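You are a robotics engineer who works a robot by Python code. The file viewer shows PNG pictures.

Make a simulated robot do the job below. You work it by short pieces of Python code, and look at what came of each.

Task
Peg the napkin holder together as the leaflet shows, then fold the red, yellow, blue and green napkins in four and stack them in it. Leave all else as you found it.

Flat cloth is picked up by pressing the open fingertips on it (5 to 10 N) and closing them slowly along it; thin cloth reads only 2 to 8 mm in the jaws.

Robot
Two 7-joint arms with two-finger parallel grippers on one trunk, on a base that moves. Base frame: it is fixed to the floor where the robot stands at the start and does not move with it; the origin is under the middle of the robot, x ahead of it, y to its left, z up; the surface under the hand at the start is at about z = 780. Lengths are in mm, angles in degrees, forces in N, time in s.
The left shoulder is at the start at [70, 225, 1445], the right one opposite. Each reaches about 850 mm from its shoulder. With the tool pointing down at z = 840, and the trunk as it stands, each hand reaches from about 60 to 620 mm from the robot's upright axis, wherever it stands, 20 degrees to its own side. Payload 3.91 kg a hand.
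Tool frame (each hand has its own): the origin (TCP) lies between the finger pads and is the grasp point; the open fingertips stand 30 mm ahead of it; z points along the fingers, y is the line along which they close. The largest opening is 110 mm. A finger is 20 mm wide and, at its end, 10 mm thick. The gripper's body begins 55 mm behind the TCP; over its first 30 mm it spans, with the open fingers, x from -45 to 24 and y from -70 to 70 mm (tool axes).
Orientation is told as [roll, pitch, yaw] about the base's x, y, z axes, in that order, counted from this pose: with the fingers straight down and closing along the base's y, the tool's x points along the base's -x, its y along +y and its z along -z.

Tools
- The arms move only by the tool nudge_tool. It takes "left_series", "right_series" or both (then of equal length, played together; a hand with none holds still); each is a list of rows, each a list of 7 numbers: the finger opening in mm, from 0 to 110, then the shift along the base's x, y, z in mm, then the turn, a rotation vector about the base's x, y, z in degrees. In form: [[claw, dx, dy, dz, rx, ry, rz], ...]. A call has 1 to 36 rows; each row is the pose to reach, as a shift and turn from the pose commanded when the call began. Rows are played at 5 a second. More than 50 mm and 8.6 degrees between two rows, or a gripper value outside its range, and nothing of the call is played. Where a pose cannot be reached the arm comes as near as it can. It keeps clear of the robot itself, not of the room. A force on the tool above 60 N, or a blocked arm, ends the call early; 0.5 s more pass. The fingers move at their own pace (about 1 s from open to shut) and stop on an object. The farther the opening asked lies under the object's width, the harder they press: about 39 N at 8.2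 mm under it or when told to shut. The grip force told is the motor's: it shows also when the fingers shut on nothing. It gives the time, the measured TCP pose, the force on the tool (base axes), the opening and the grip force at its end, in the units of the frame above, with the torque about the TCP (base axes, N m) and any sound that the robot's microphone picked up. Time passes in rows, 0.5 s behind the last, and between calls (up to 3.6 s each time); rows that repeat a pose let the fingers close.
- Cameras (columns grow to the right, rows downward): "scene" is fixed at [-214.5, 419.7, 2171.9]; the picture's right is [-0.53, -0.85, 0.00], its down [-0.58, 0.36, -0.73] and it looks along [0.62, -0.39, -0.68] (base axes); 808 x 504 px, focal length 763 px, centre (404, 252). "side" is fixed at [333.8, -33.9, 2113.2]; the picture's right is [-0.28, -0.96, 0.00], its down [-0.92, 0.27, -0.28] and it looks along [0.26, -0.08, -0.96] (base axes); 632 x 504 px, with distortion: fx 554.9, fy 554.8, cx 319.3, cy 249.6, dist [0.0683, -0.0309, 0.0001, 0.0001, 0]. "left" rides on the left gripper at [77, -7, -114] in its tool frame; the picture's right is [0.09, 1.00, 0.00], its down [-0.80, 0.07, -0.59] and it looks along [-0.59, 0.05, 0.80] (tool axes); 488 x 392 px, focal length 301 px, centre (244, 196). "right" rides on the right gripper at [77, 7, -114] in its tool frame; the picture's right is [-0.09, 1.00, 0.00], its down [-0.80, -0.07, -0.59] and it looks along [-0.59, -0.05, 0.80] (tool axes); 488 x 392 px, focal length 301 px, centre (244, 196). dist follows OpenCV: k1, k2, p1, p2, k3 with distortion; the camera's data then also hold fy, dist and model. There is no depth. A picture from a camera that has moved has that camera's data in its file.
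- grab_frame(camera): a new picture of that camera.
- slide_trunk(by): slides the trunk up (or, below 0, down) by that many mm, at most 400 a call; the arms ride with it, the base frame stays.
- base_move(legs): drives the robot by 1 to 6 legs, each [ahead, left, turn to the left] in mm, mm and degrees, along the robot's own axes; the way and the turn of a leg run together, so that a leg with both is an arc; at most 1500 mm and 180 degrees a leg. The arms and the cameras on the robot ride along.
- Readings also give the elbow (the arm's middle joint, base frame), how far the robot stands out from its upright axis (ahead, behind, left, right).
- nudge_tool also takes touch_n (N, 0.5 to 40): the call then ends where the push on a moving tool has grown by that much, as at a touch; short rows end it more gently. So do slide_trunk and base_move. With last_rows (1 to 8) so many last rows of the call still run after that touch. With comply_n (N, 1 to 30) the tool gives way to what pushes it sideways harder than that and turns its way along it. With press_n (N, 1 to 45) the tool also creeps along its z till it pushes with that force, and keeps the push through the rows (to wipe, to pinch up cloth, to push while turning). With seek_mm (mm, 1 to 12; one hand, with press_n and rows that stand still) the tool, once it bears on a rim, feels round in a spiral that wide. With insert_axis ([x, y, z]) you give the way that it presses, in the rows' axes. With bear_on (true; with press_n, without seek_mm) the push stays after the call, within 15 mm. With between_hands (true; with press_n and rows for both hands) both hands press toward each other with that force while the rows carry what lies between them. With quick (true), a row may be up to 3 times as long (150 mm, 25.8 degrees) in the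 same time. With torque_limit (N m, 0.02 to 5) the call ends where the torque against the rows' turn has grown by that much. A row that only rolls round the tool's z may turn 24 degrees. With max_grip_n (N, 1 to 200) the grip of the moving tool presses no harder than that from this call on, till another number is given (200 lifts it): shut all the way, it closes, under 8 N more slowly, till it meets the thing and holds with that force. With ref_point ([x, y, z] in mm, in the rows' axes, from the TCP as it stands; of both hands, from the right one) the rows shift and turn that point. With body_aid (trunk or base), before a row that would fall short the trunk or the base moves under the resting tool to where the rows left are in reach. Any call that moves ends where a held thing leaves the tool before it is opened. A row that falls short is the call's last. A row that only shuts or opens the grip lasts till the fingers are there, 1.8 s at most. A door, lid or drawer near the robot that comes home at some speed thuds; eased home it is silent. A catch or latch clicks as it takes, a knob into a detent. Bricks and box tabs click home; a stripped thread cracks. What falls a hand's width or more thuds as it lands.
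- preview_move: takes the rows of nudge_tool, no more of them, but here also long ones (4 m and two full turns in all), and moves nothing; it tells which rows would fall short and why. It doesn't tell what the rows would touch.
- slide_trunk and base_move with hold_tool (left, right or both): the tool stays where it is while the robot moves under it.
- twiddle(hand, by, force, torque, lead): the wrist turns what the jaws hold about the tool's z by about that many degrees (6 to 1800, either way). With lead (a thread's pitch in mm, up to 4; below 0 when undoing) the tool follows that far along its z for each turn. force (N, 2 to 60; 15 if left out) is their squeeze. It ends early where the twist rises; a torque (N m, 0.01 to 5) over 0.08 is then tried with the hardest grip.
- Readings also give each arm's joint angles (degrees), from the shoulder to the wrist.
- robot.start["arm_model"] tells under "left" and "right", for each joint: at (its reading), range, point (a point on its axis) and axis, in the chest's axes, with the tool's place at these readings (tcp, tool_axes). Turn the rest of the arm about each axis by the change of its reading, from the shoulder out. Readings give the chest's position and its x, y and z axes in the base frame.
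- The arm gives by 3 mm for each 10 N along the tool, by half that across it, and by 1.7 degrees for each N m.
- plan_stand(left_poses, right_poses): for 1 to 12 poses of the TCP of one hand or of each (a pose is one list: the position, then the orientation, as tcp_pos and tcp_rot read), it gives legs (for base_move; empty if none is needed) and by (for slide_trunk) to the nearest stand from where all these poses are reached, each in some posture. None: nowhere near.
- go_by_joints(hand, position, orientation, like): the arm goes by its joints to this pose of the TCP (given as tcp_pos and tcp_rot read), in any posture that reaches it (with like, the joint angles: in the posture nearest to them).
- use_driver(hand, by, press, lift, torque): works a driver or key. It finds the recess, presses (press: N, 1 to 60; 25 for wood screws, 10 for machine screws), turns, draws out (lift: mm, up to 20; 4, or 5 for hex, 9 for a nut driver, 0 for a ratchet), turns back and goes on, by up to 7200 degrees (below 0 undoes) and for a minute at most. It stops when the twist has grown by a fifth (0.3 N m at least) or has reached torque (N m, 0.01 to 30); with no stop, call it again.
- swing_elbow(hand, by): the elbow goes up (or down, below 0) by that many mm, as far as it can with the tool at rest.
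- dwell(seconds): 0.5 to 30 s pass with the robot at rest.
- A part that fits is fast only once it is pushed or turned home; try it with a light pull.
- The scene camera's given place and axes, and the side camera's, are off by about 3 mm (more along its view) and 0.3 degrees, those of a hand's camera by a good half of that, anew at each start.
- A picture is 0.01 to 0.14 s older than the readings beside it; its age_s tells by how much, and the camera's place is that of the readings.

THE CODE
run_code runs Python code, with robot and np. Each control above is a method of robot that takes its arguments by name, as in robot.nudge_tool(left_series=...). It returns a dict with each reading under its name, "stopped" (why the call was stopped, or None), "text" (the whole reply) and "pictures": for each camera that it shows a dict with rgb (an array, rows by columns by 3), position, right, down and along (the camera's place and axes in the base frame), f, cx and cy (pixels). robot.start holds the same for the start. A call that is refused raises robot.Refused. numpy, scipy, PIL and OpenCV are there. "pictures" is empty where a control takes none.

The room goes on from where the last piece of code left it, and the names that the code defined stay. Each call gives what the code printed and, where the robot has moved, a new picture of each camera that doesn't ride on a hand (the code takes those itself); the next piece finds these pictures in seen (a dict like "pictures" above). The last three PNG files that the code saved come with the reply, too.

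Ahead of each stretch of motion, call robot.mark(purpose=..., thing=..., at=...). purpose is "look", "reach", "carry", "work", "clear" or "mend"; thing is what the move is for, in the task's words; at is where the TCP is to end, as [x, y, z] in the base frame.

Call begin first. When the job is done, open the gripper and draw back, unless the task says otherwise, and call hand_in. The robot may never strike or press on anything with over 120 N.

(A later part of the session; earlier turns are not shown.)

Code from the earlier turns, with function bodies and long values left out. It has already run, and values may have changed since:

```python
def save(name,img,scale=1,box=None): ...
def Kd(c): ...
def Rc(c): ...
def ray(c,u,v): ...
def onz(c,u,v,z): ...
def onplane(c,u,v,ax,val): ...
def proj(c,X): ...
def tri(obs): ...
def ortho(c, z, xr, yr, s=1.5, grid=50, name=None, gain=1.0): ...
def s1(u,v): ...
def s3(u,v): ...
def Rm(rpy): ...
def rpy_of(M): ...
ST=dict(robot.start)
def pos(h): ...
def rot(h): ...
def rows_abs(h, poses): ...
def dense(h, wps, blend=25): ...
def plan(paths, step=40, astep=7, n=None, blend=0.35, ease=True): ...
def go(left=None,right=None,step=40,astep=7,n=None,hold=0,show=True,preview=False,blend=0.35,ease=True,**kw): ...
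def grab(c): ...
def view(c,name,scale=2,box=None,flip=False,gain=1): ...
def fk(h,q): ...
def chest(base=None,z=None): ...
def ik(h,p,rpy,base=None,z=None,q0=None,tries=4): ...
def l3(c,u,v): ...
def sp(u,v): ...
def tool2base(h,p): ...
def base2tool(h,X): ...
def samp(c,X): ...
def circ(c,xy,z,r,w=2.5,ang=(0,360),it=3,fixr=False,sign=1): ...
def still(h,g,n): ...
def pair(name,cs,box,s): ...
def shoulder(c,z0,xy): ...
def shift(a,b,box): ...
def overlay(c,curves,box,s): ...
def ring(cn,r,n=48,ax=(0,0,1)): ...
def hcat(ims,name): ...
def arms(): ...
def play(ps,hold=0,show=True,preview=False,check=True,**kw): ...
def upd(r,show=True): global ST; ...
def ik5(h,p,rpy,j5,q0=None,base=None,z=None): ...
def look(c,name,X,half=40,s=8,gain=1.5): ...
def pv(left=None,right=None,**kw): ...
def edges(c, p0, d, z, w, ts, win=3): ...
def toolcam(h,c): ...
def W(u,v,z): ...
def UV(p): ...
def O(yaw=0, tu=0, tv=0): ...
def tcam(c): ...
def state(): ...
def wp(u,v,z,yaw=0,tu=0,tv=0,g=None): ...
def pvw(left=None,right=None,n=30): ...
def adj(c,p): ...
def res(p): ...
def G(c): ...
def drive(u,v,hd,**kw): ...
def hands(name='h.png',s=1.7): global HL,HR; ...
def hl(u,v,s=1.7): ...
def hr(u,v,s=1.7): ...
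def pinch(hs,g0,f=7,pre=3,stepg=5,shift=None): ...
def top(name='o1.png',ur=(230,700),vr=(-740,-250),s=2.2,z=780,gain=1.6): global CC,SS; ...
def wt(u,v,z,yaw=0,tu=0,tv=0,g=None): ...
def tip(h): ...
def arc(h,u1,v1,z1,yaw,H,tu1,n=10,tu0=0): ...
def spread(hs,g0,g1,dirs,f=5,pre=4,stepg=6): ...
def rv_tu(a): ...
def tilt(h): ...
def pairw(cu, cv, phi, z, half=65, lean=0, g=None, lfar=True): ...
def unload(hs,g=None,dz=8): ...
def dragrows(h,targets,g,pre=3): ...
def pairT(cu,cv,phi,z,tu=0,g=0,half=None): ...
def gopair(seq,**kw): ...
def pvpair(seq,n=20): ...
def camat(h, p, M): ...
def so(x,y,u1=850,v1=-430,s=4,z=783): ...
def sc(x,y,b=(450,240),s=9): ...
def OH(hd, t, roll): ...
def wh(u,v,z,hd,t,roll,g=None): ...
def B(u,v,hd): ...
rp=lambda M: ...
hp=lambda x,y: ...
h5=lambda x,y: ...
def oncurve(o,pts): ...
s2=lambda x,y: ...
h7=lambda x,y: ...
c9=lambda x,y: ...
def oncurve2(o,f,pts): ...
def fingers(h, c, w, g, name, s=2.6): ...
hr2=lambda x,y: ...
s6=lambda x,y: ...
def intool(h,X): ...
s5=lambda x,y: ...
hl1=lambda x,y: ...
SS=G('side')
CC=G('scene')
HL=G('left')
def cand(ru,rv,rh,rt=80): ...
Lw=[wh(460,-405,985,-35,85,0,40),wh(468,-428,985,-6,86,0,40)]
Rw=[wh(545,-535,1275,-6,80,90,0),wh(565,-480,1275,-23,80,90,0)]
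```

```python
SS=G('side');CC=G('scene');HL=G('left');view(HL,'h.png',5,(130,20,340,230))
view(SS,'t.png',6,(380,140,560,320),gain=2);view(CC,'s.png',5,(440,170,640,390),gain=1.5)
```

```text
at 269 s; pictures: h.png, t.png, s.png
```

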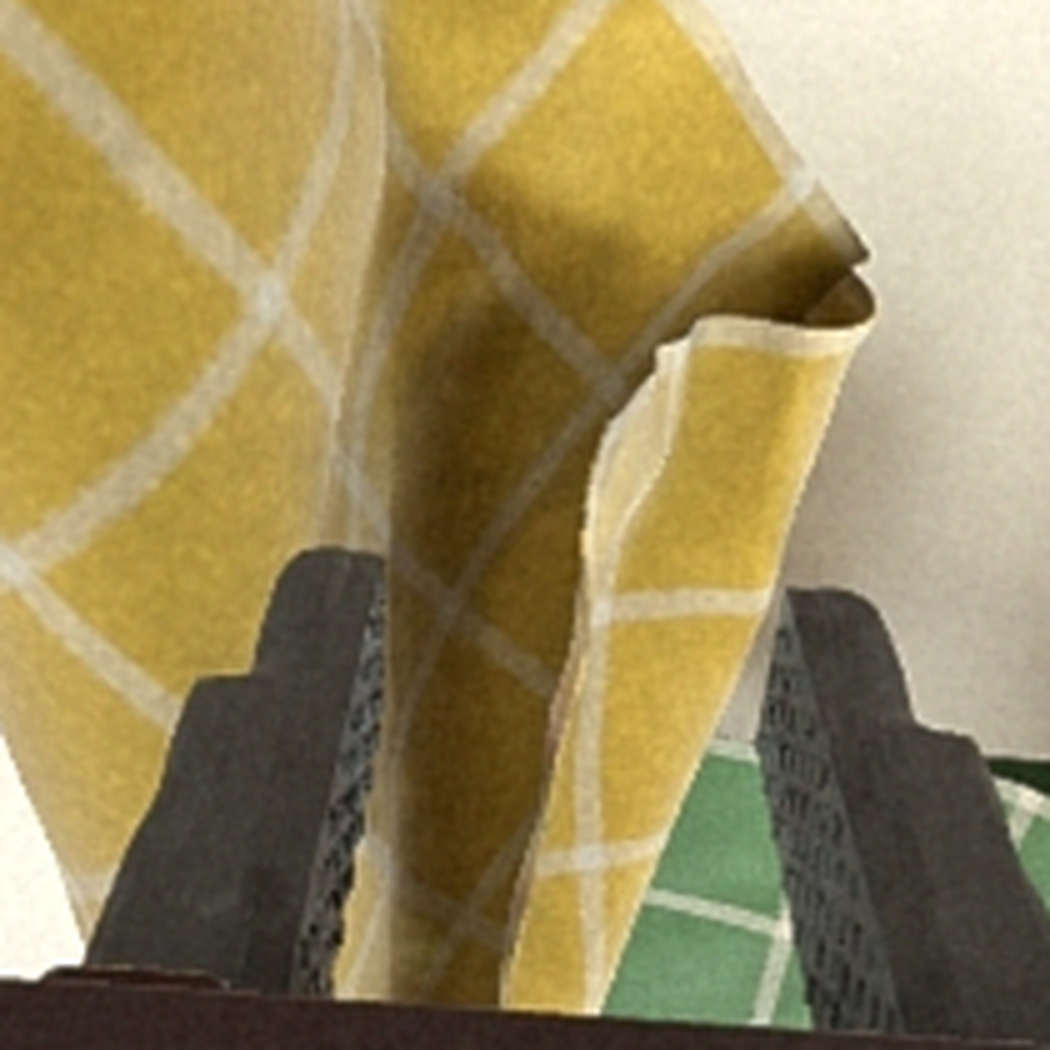

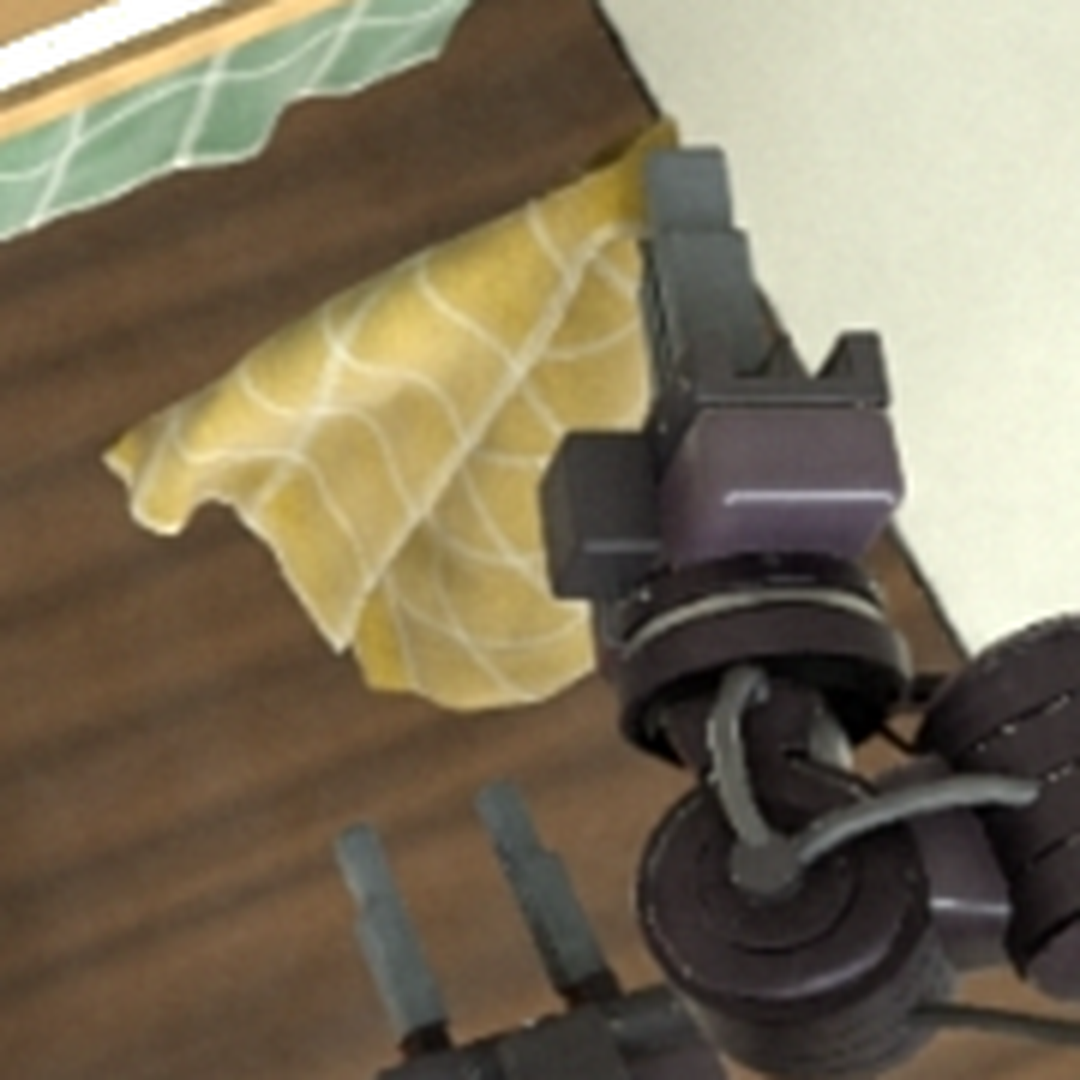

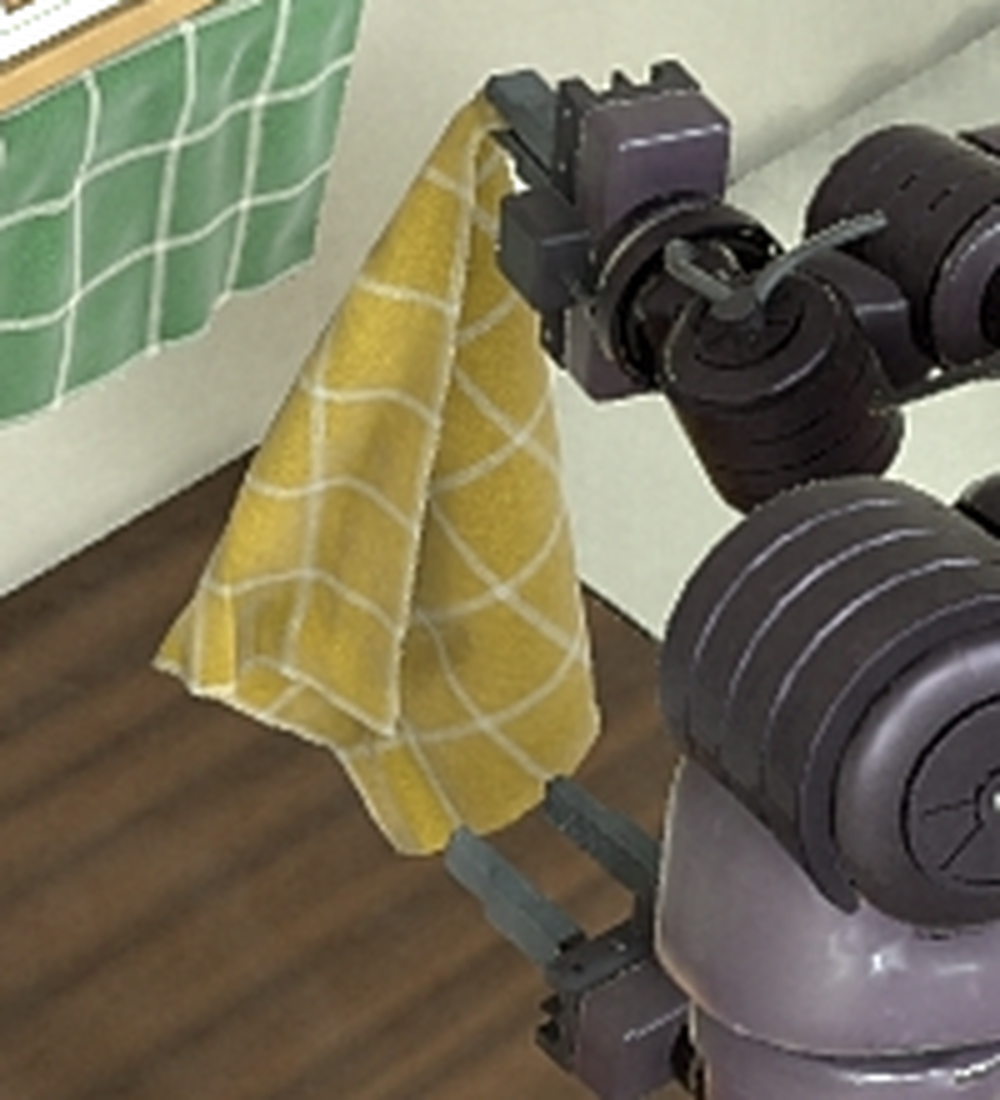

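```python
s6=lambda x,y:(SS,380+x/6,140+y/6);c5=lambda x,y:(CC,440+x/5,170+y/5);h5=lambda x,y:(HL,130+x/5,20+y/5)
print('A',tri([s6(340,653),c5(392,737)]),tri([s6(340,653),c5(392,737),h5(608,420)]))
print('b1',tri([s6(245,512),c5(292,678)]))
print('up1',tri([s6(368,580),c5(402,640)]))
print('rest fold',tri([s6(470,710),c5(598,735)]))
```

```text
A (array([ 529.9, -426. ,  982. ]), [0.9, 0.9]) (array([ 531.6, -428.3,  977.2]), [1.4, 1.4, 0.5])
b1 (array([ 591.4, -424.9,  967.7]), [2.0, 2.0])
up1 (array([ 540. , -432.8, 1028.1]), [0.6, 0.6])
rest fold (array([ 476.9, -462.8, 1005.3]), [17.2, 17.2])
at 269 s; pictures: none, as the robot has not moved
```

```python
hd=-4;hv=np.array([np.cos(np.radians(hd)),np.sin(np.radians(hd)),0]);c=np.array([531,-427,985.5])+22*hv
robot.mark(purpose='reach',thing='yellow napkin',at=list(map(float,wh(*c,hd,86,0)[0])))
go(left=[wh(*(c-45*hv),hd,86,0,32),wh(*c,hd,86,0,32)],step=22,show=False);state()
SS=G('side');CC=G('scene');HL=G('left');view(HL,'h.png',5,(130,20,340,230))
view(SS,'t.png',6,(380,140,560,320),gain=2);view(CC,'s.png',5,(440,170,640,390),gain=1.5)
```

```text
stops so far : 3
left uvz [ 523.9 -426.6  987.8] rot [  0.8 -86.    2.3] gap 32.2 F [ 0.4  0.9 -0.9] q [-10, 6, -43, 81, 63, 8, 17]
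right uvz [ 537.1 -468.3 1279.9] rot [-80.2   0.   73.9] gap 1.7 F [ 1.5 -3.1  0.1] q [76, 5, -95, 105, -22, -102, 27]
base uv [  41. -386.] heading -15.5 chest z 1434.7
at 271 s; pictures: scene, side, h.png, t.png, s.png
```

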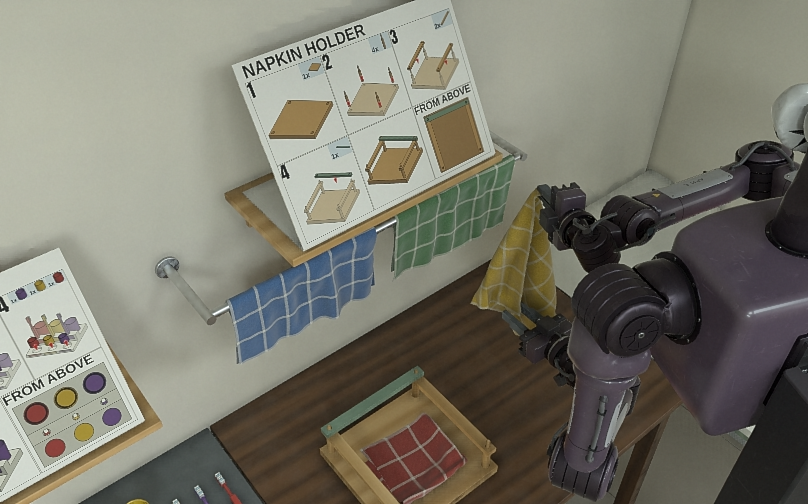

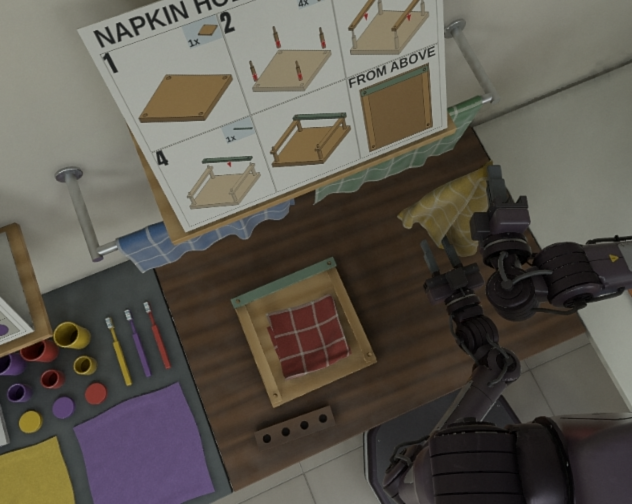

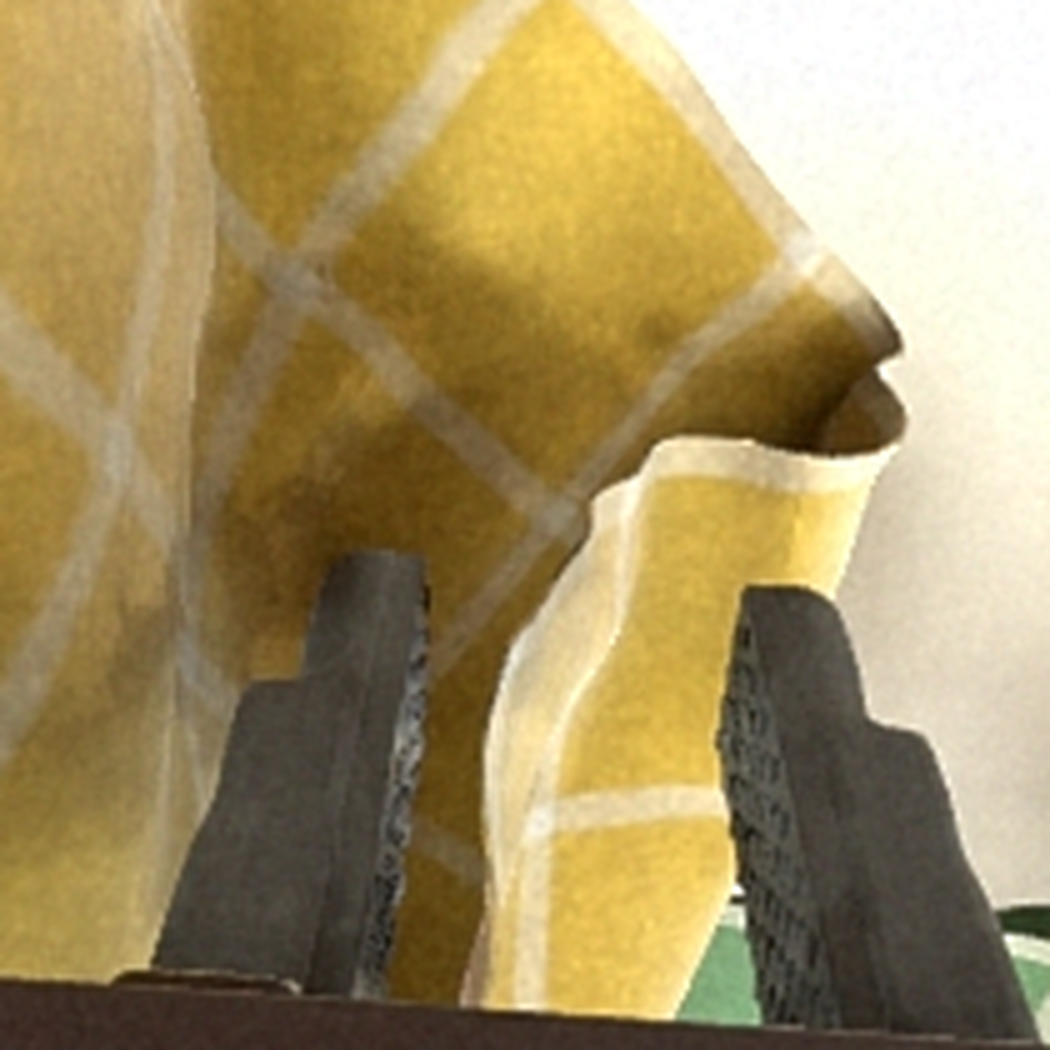

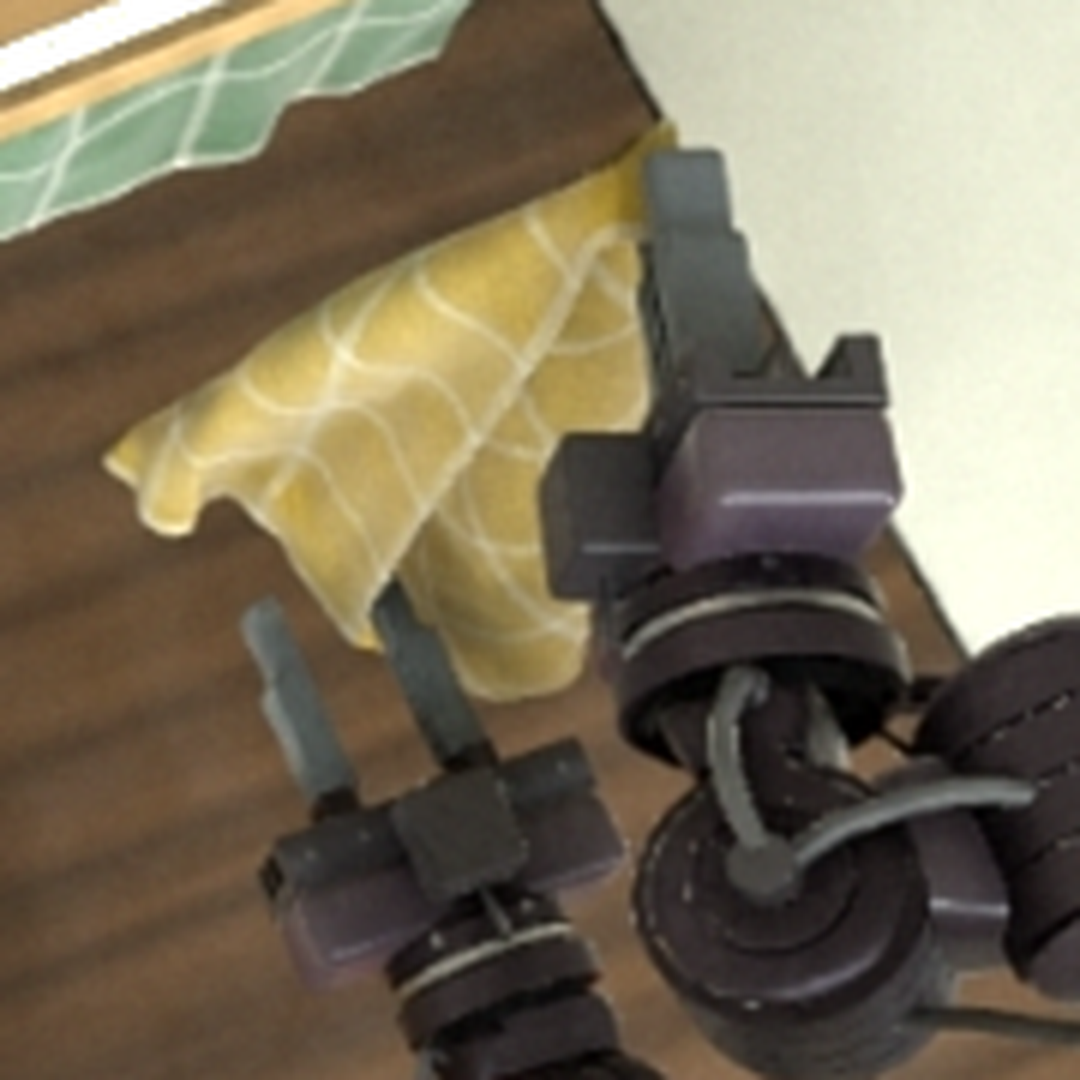

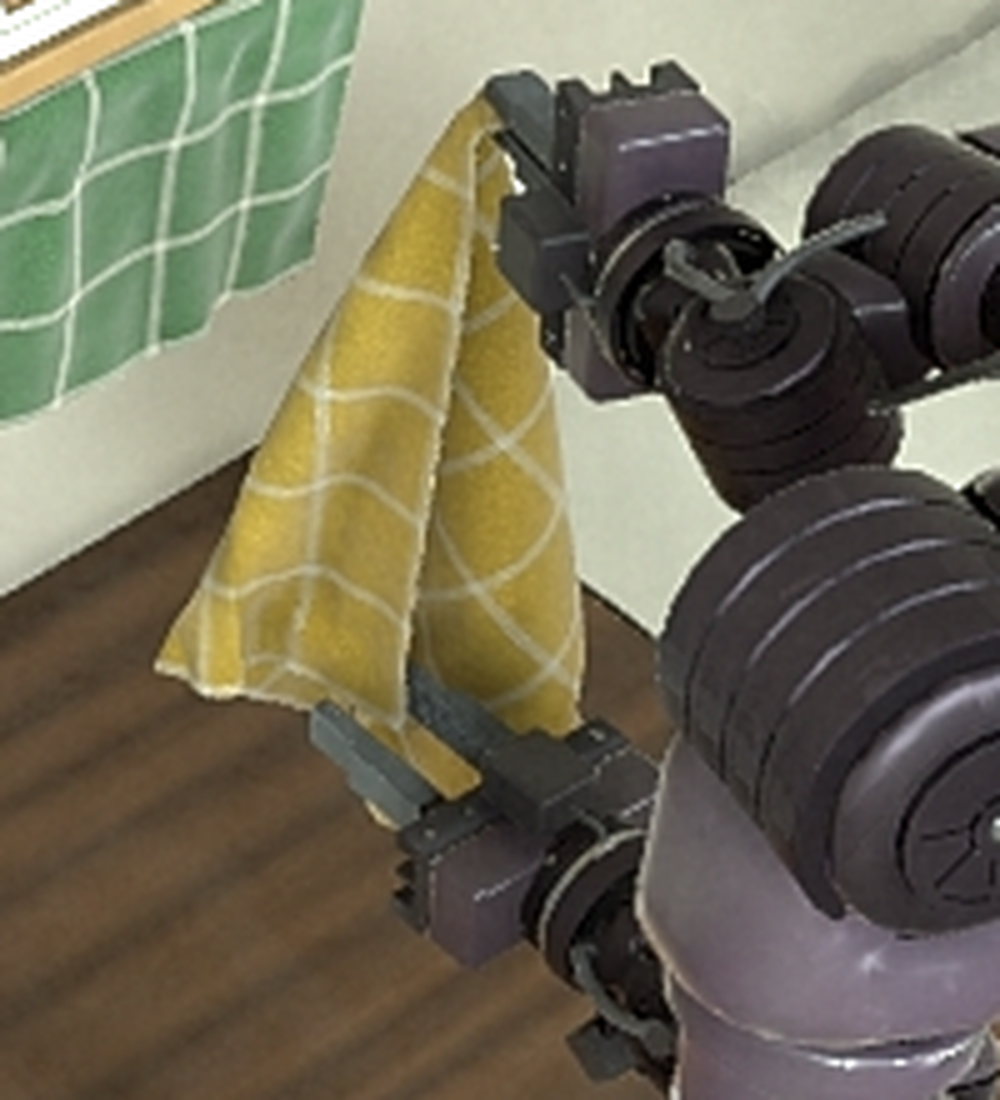

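```python
X,e=tri([s6(360,645),c5(400,730),h5(512,655)]);print(X,e,intool('left',X))
go(left=[wh(*(c+[4,-3,0]),hd,86,0,0)],n=3,hold=1,show=False);state()
def edge(cu,cv,z,t,ph=0,g=0,L=153,inw=0):
    # both hands on the two corners of one edge; ph = heading of the side edges
    n=np.array([-np.sin(np.radians(ph)),np.cos(np.radians(ph))]);a=np.array([cu,cv])+L*n;b=np.array([cu,cv])-L*n
    return wh(*a,z,ph-inw,t,-90,g),wh(*b,z,ph+inw,t,90,g)
def pve(seq,L0=[],R0=[]):
    ps=[edge(*s) for s in seq];return pvw(L0+[p[0] for p in ps],R0+[p[1] for p in ps],36)[:200]
L0=[wh(545,-385,1035,-10,85,-35,0),wh(520,-368,1100,-12,82,-65,0)]
R0=[wh(545,-560,1255,-12,80,90,0),wh(520,-635,1200,-3,80,90,0)]
for u0,t0 in[(480,80),(450,80),(450,70),(420,80)]:
    print(u0,t0,pve([(u0,-510,1125,t0),(u0+10,-510,1080,t0-5),(u0+200,-510,930,55),(u0+120,-510,890,45),(u0+50,-510,792,35)],L0,R0))
```

```text
[ 532.  -434.3  977.3] [2.5, 1.8, 1.3] [ 9.9 -7.1  9.3]
   stops so far : 3
left uvz [ 526.6 -429.8  987.4] rot [  0.5 -85.8   2.5] gap 1.7 F [ 0.4  0.7 -0.6] q [-10, 6, -43, 80, 63, 8, 17]
right uvz [ 537.2 -468.3 1279.9] rot [-80.2   0.   73.9] gap 1.7 F [ 1.3 -3.1  0. ] q [76, 5, -95, 105, -22, -102, 27]
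base uv [  41. -386.] heading -15.5 chest z 1434.7
480 80 right hand would fall short: row 12, 13, 14, 15, 16, 17, 18, 19, 20, 21, 22, 23, 24, 25, 26, 27, 28, 29, 30, 31, 32, 33, 34, 35, 36 (row 12: joint 3 at its end (1 is at the shoulder); short by 5.0 mm 
450 80 right hand would fall short: row 12, 13, 14, 15, 16, 17, 18, 19, 20, 21, 22, 23, 24, 25, 26, 27, 28, 29, 30, 31, 32, 33, 34, 35, 36 (row 12: joint 3 at its end (1 is at the shoulder); short by 5.0 mm 
450 70 left hand would fall short: row 19 (row 19: the arm would meet the robot's body; short by 4.0 mm and 2.0 degrees; another posture of the arm reaches the last pose; with body_aid the robot looks for a 
420 80 right hand would fall short: row 12, 13, 14, 15, 16, 17, 18, 19, 20, 21, 22, 23, 24, 25, 26, 27, 28, 29, 30, 31, 32, 33, 34, 35, 36 (row 12: joint 3 at its end (1 is at the shoulder); short by 5.0 mm
at 275 s; pictures: scene, side
```

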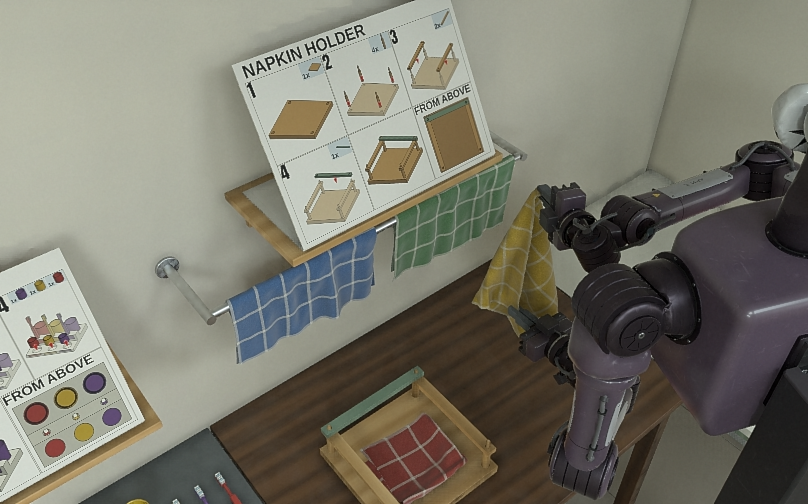

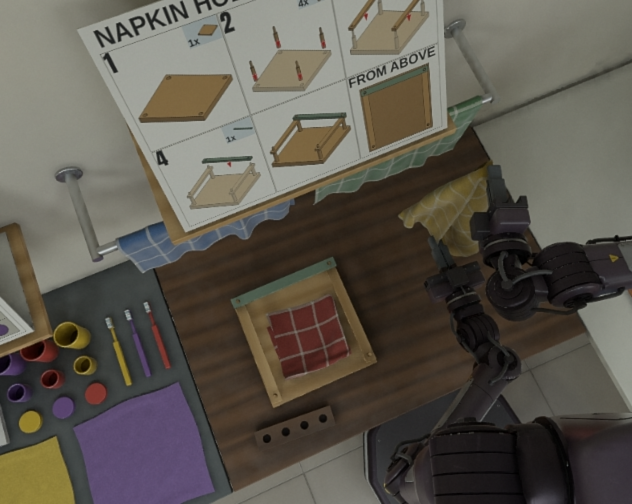

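```python
for u0,t0 in[(480,70),(480,62),(465,68),(500,70)]:
    R0=[wh(548,-560,1255,-12,76,90,0),wh(525,-635,1200,-3,t0+2,90,0)];L0=[wh(545,-385,1035,-10,83,-35,0),wh(522,-368,1100,-12,t0+6,-65,0)]
    print(u0,t0,pve([(u0,-510,1125,t0)],L0,R0),'|',pve([(u0,-510,1125,t0),(u0+10,-510,1080,t0-5),(u0+200,-510,930,50),(u0+120,-510,890,42),(u0+50,-510,792,35)],L0,R0))
print(ST['right_elbow'],ST['left_elbow'])
```

```text
480 70 left hand would fall short: row 36 (row 36: the arm would meet the robot's body; short by 5.0 mm and 3.0 degrees; another posture of the arm reaches the last pose; with body_aid the robot looks for a  | every row is in reach
480 62 left hand would fall short: row 33, 34, 35, 36 (row 33: the arm would meet the robot's body; short by 5.0 mm and 2.0 degrees; another posture of the arm reaches the last pose; with body_aid the robot  | left hand would fall short: row 18, 19 (row 18: the arm would meet the robot's body; short by 11.0 mm and 5.0 degrees; another posture of the arm reaches the last pose; with body_aid the robot looks f
465 68 left hand would fall short: row 35, 36 (row 35: the arm would meet the robot's body; short by 7.0 mm and 3.0 degrees; another posture of the arm reaches the last pose; with body_aid the robot looks fo | left hand would fall short: row 18, 19 (row 18: the arm would meet the robot's body; short by 6.0 mm and 2.0 degrees; another posture of the arm reaches the last pose; with body_aid the robot looks fo
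500 70 every row is in reach | every row is in reach
[370.0, -698.0, 1360.0] [180.0, -155.0, 1137.0]
at 276 s; pictures: scene, side
```

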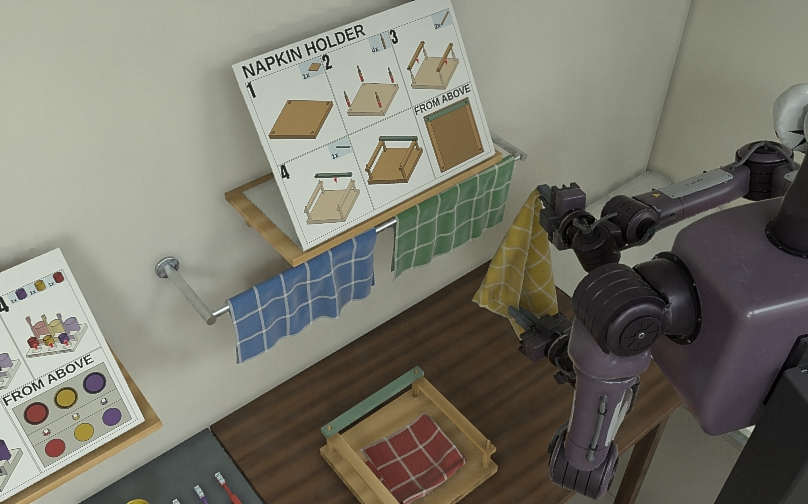

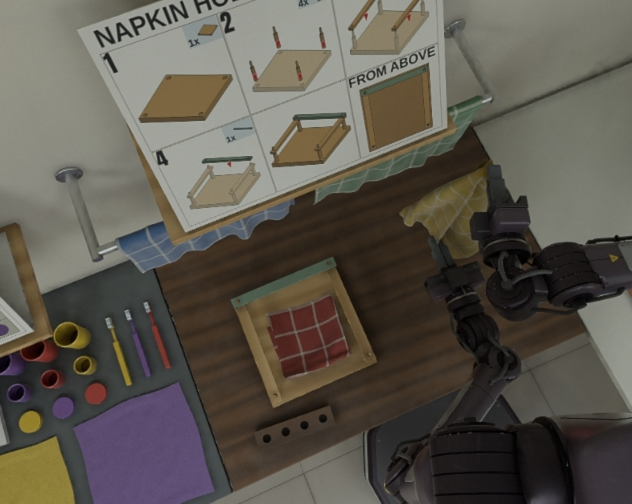

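```python
R0=[wh(548,-560,1255,-12,76,90,0),wh(528,-635,1200,-3,72,90,0)];L0=[wh(545,-385,1035,-10,83,-35,0),wh(525,-368,1100,-12,76,-65,0)]
e=edge(500,-510,1125,70,inw=6)
robot.mark(purpose='work',thing='yellow napkin',at=list(map(float,e[1][0])))
go(left=L0+[e[0]],right=R0+[e[1]],step=30,show=False);state()
SS=G('side');CC=G('scene');hands()
view(SS,'t.png',5,(380,140,630,350),gain=2);view(CC,'s.png',5,(440,170,680,400),gain=1.5)
```

```text
stops so far : 3
left uvz [ 472.5 -354.  1135.1] rot [ 70.1  -0.2 -89. ] gap 1.7 F [ 0.5  0.9 -0.5] q [-24, 27, -47, 133, 71, -22, -98]
right uvz [ 472.5 -667.  1135.2] rot [-69.9  -0.2 102.8] gap 1.7 F [ 2.9 -0.6  2.4] q [92, 45, -146, 118, 42, -38, -12]
base uv [  41. -386.] heading -15.5 chest z 1435.4
at 280 s; pictures: scene, side, h.png, t.png, s.png
```

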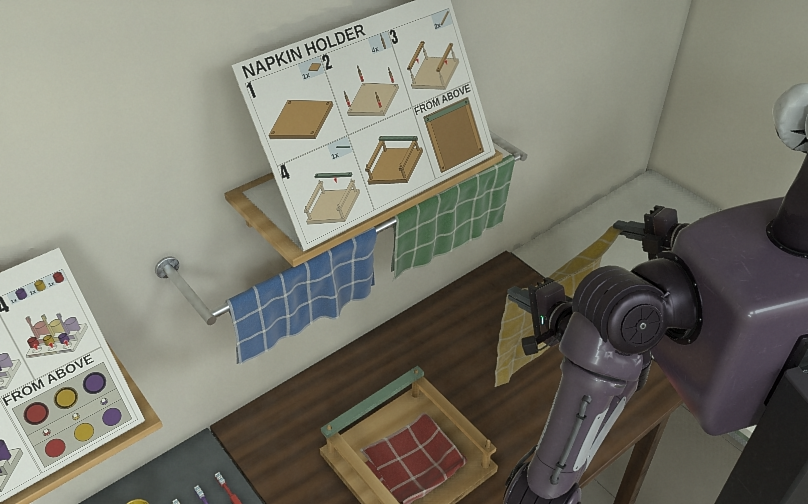

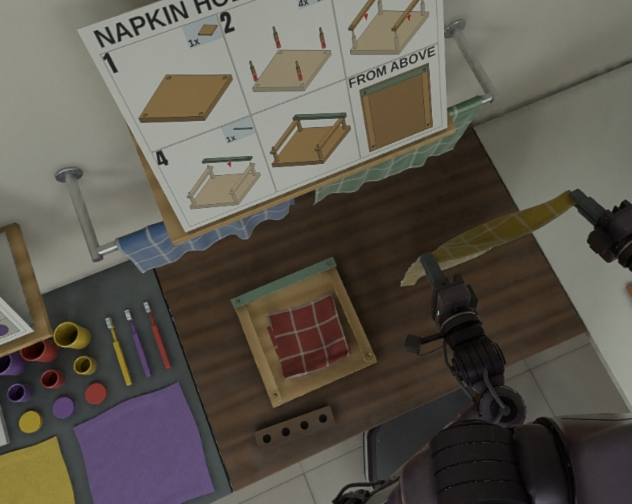

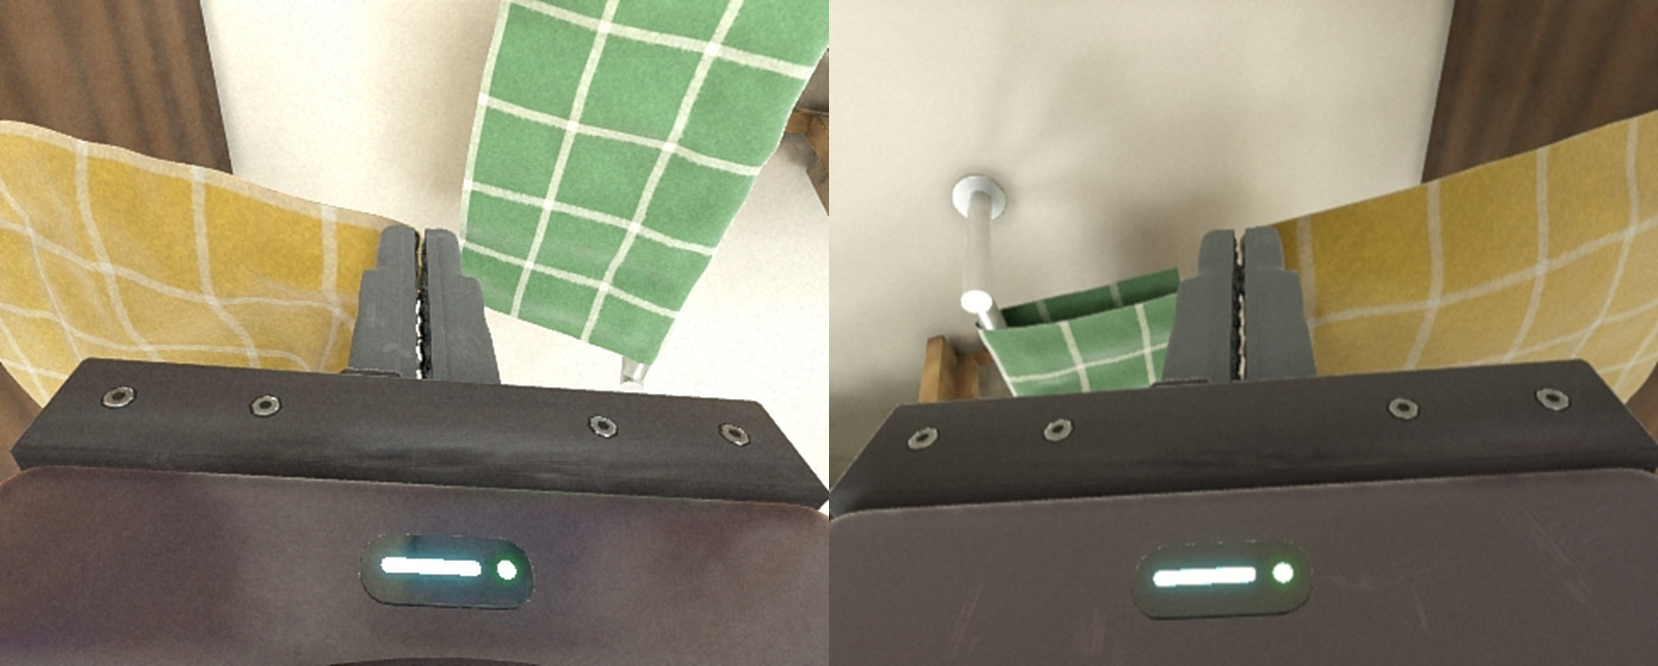

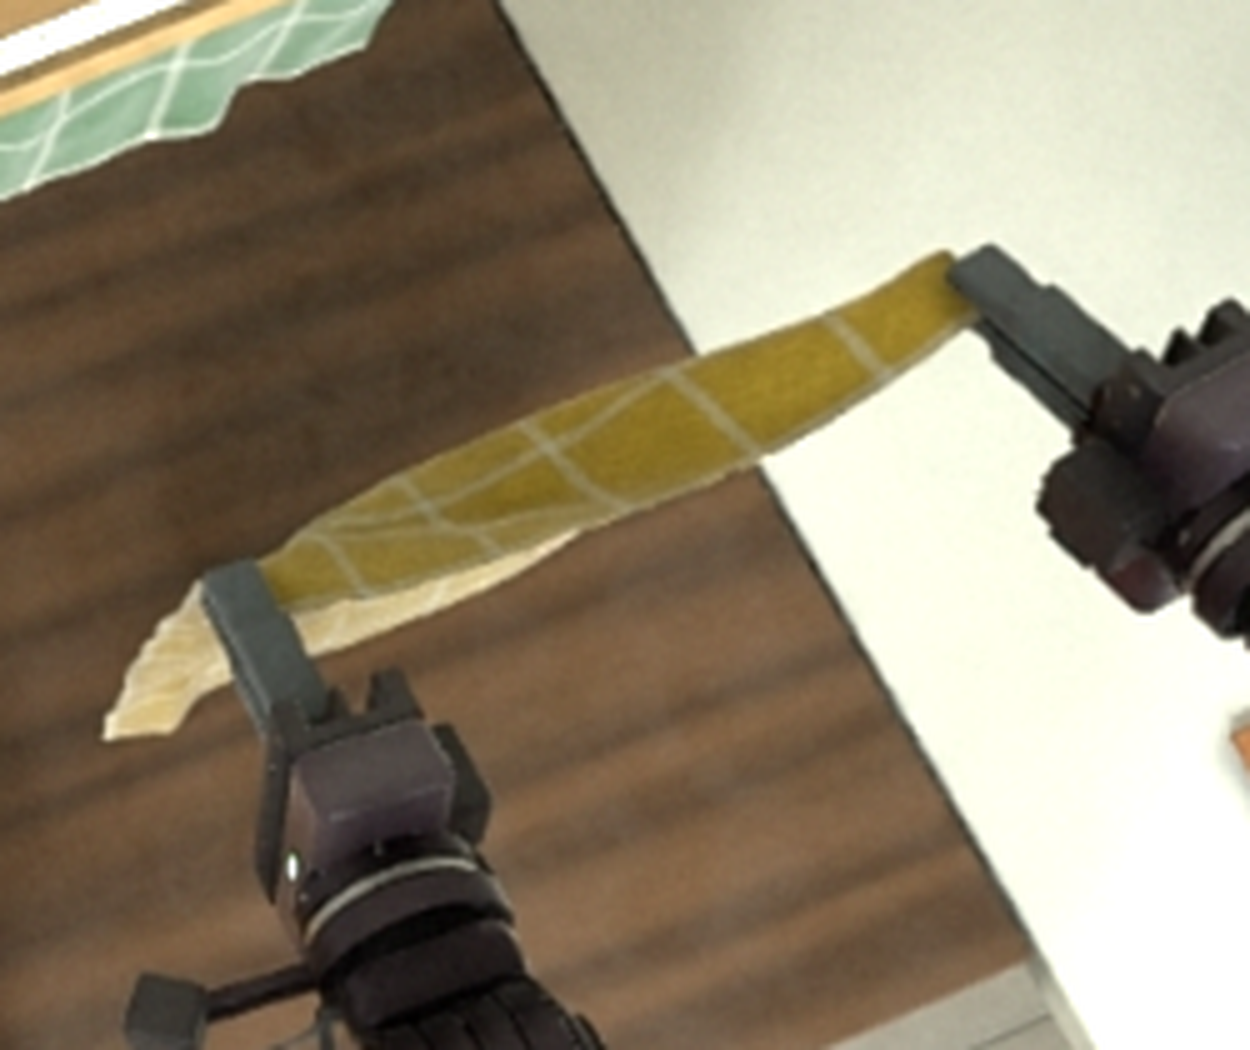

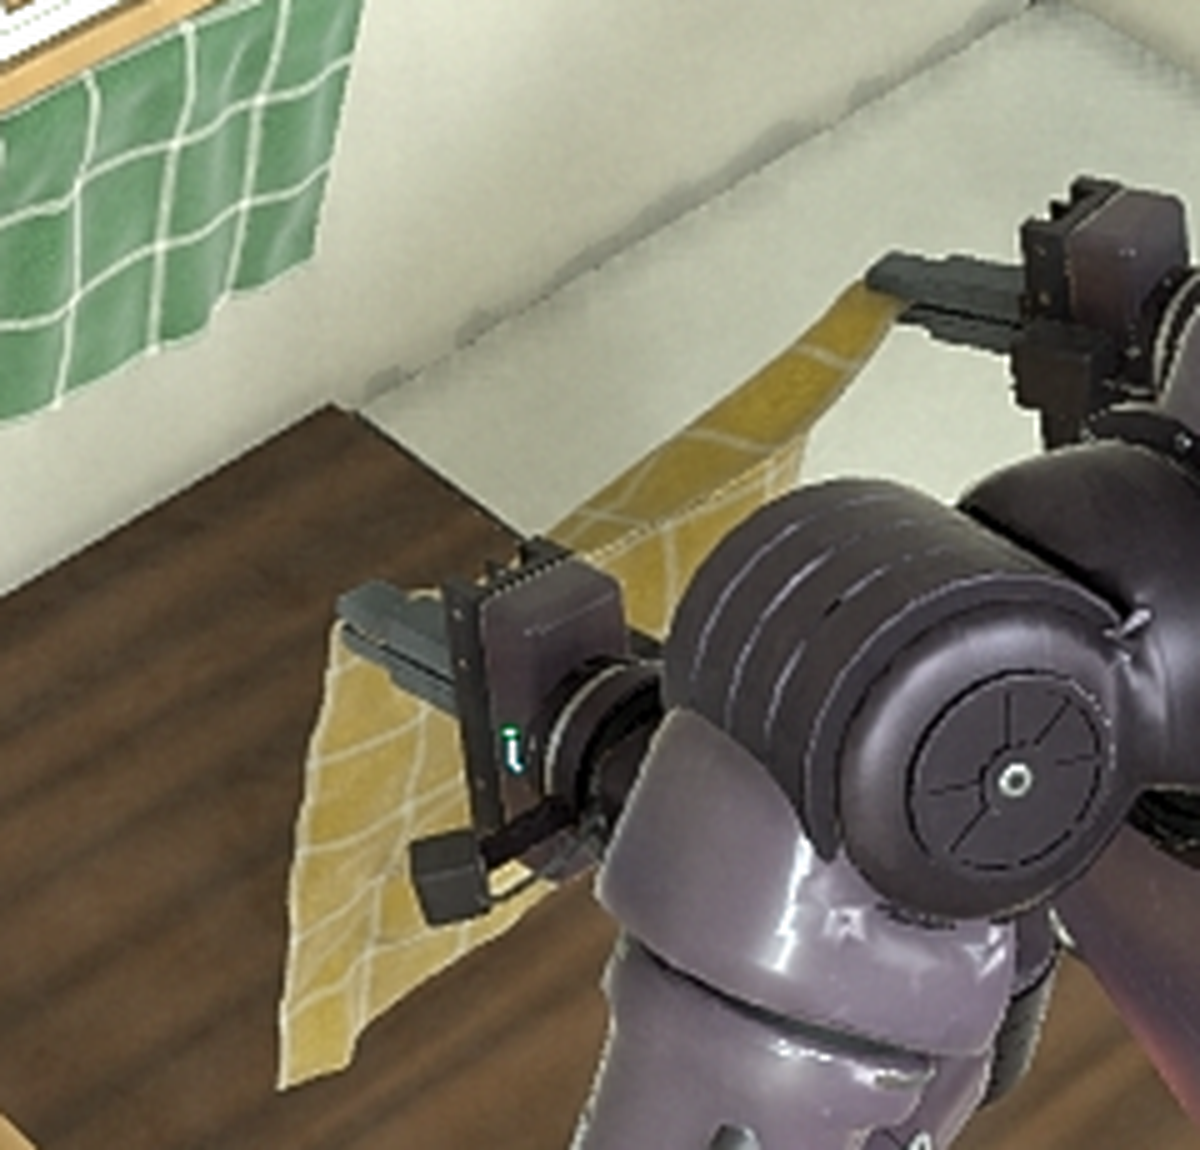

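```python
print(tri([(SS,380+105/5,140+740/5),(CC,440+280/5,170+1090/5)]))
for u0,t0,inw in[(470,72,8),(450,75,10),(430,75,12),(450,65,12)]:
    print(u0,t0,pve([(u0,-510,1100,t0,0,0,154,inw),(u0+35,-510,1060,t0-5,0,0,154,inw),(u0+200,-510,930,50,0,0,154,3),(u0+120,-510,890,42),(u0+50,-510,792,35)]))
```

```text
(array([ 504.7, -355.6,  824.3]), [0.5, 0.5])
470 72 every row is in reach
450 75 every row is in reach
430 75 every row is in reach
450 65 every row is in reach
at 281 s; pictures: scene, side
```

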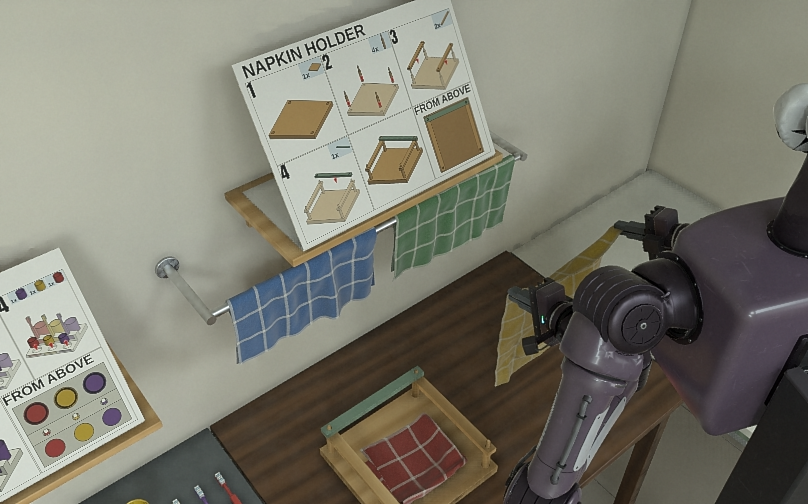

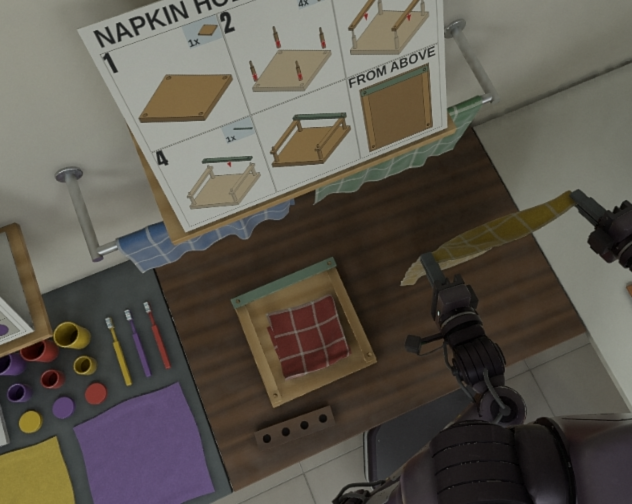

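```python
def goedge(seq,**kw):
    ps=[edge(*s) for s in seq];return go(left=[p[0] for p in ps],right=[p[1] for p in ps],**kw)
EV=-510
robot.mark(purpose='work',thing='yellow napkin',at=list(map(float,edge(625,EV,922,50)[1][0])))
goedge([(455,EV,1112,73,0,0,154,9),(425,EV,1097,75,0,0,154,11),(436,EV,1078,74,0,0,154,11),(485,EV,1050,68,0,0,154,9),(550,EV,993,58,0,0,154,6),(622,EV,924,48,0,0,154,2)],step=18,show=False);state()
top('t.png',(330,760),(-760,-260),2.2,782,1.7);hands()
```

```text
stops so far : 3
left uvz [ 598.8 -355.   944.1] rot [ 47.8   0.2 -85.3] gap 1.7 F [-0.8  1.1  0.7] q [-7, 20, -28, 95, 34, -43, -66]
right uvz [ 600.3 -664.2  944.2] rot [-48.3   0.1  99.1] gap 1.7 F [ 1.3 -0.8  2.2] q [59, 23, -106, 68, -2, -24, 0]
base uv [  41. -386.] heading -15.5 chest z 1434.4
at 286 s; pictures: scene, side, t.png, h.png
```

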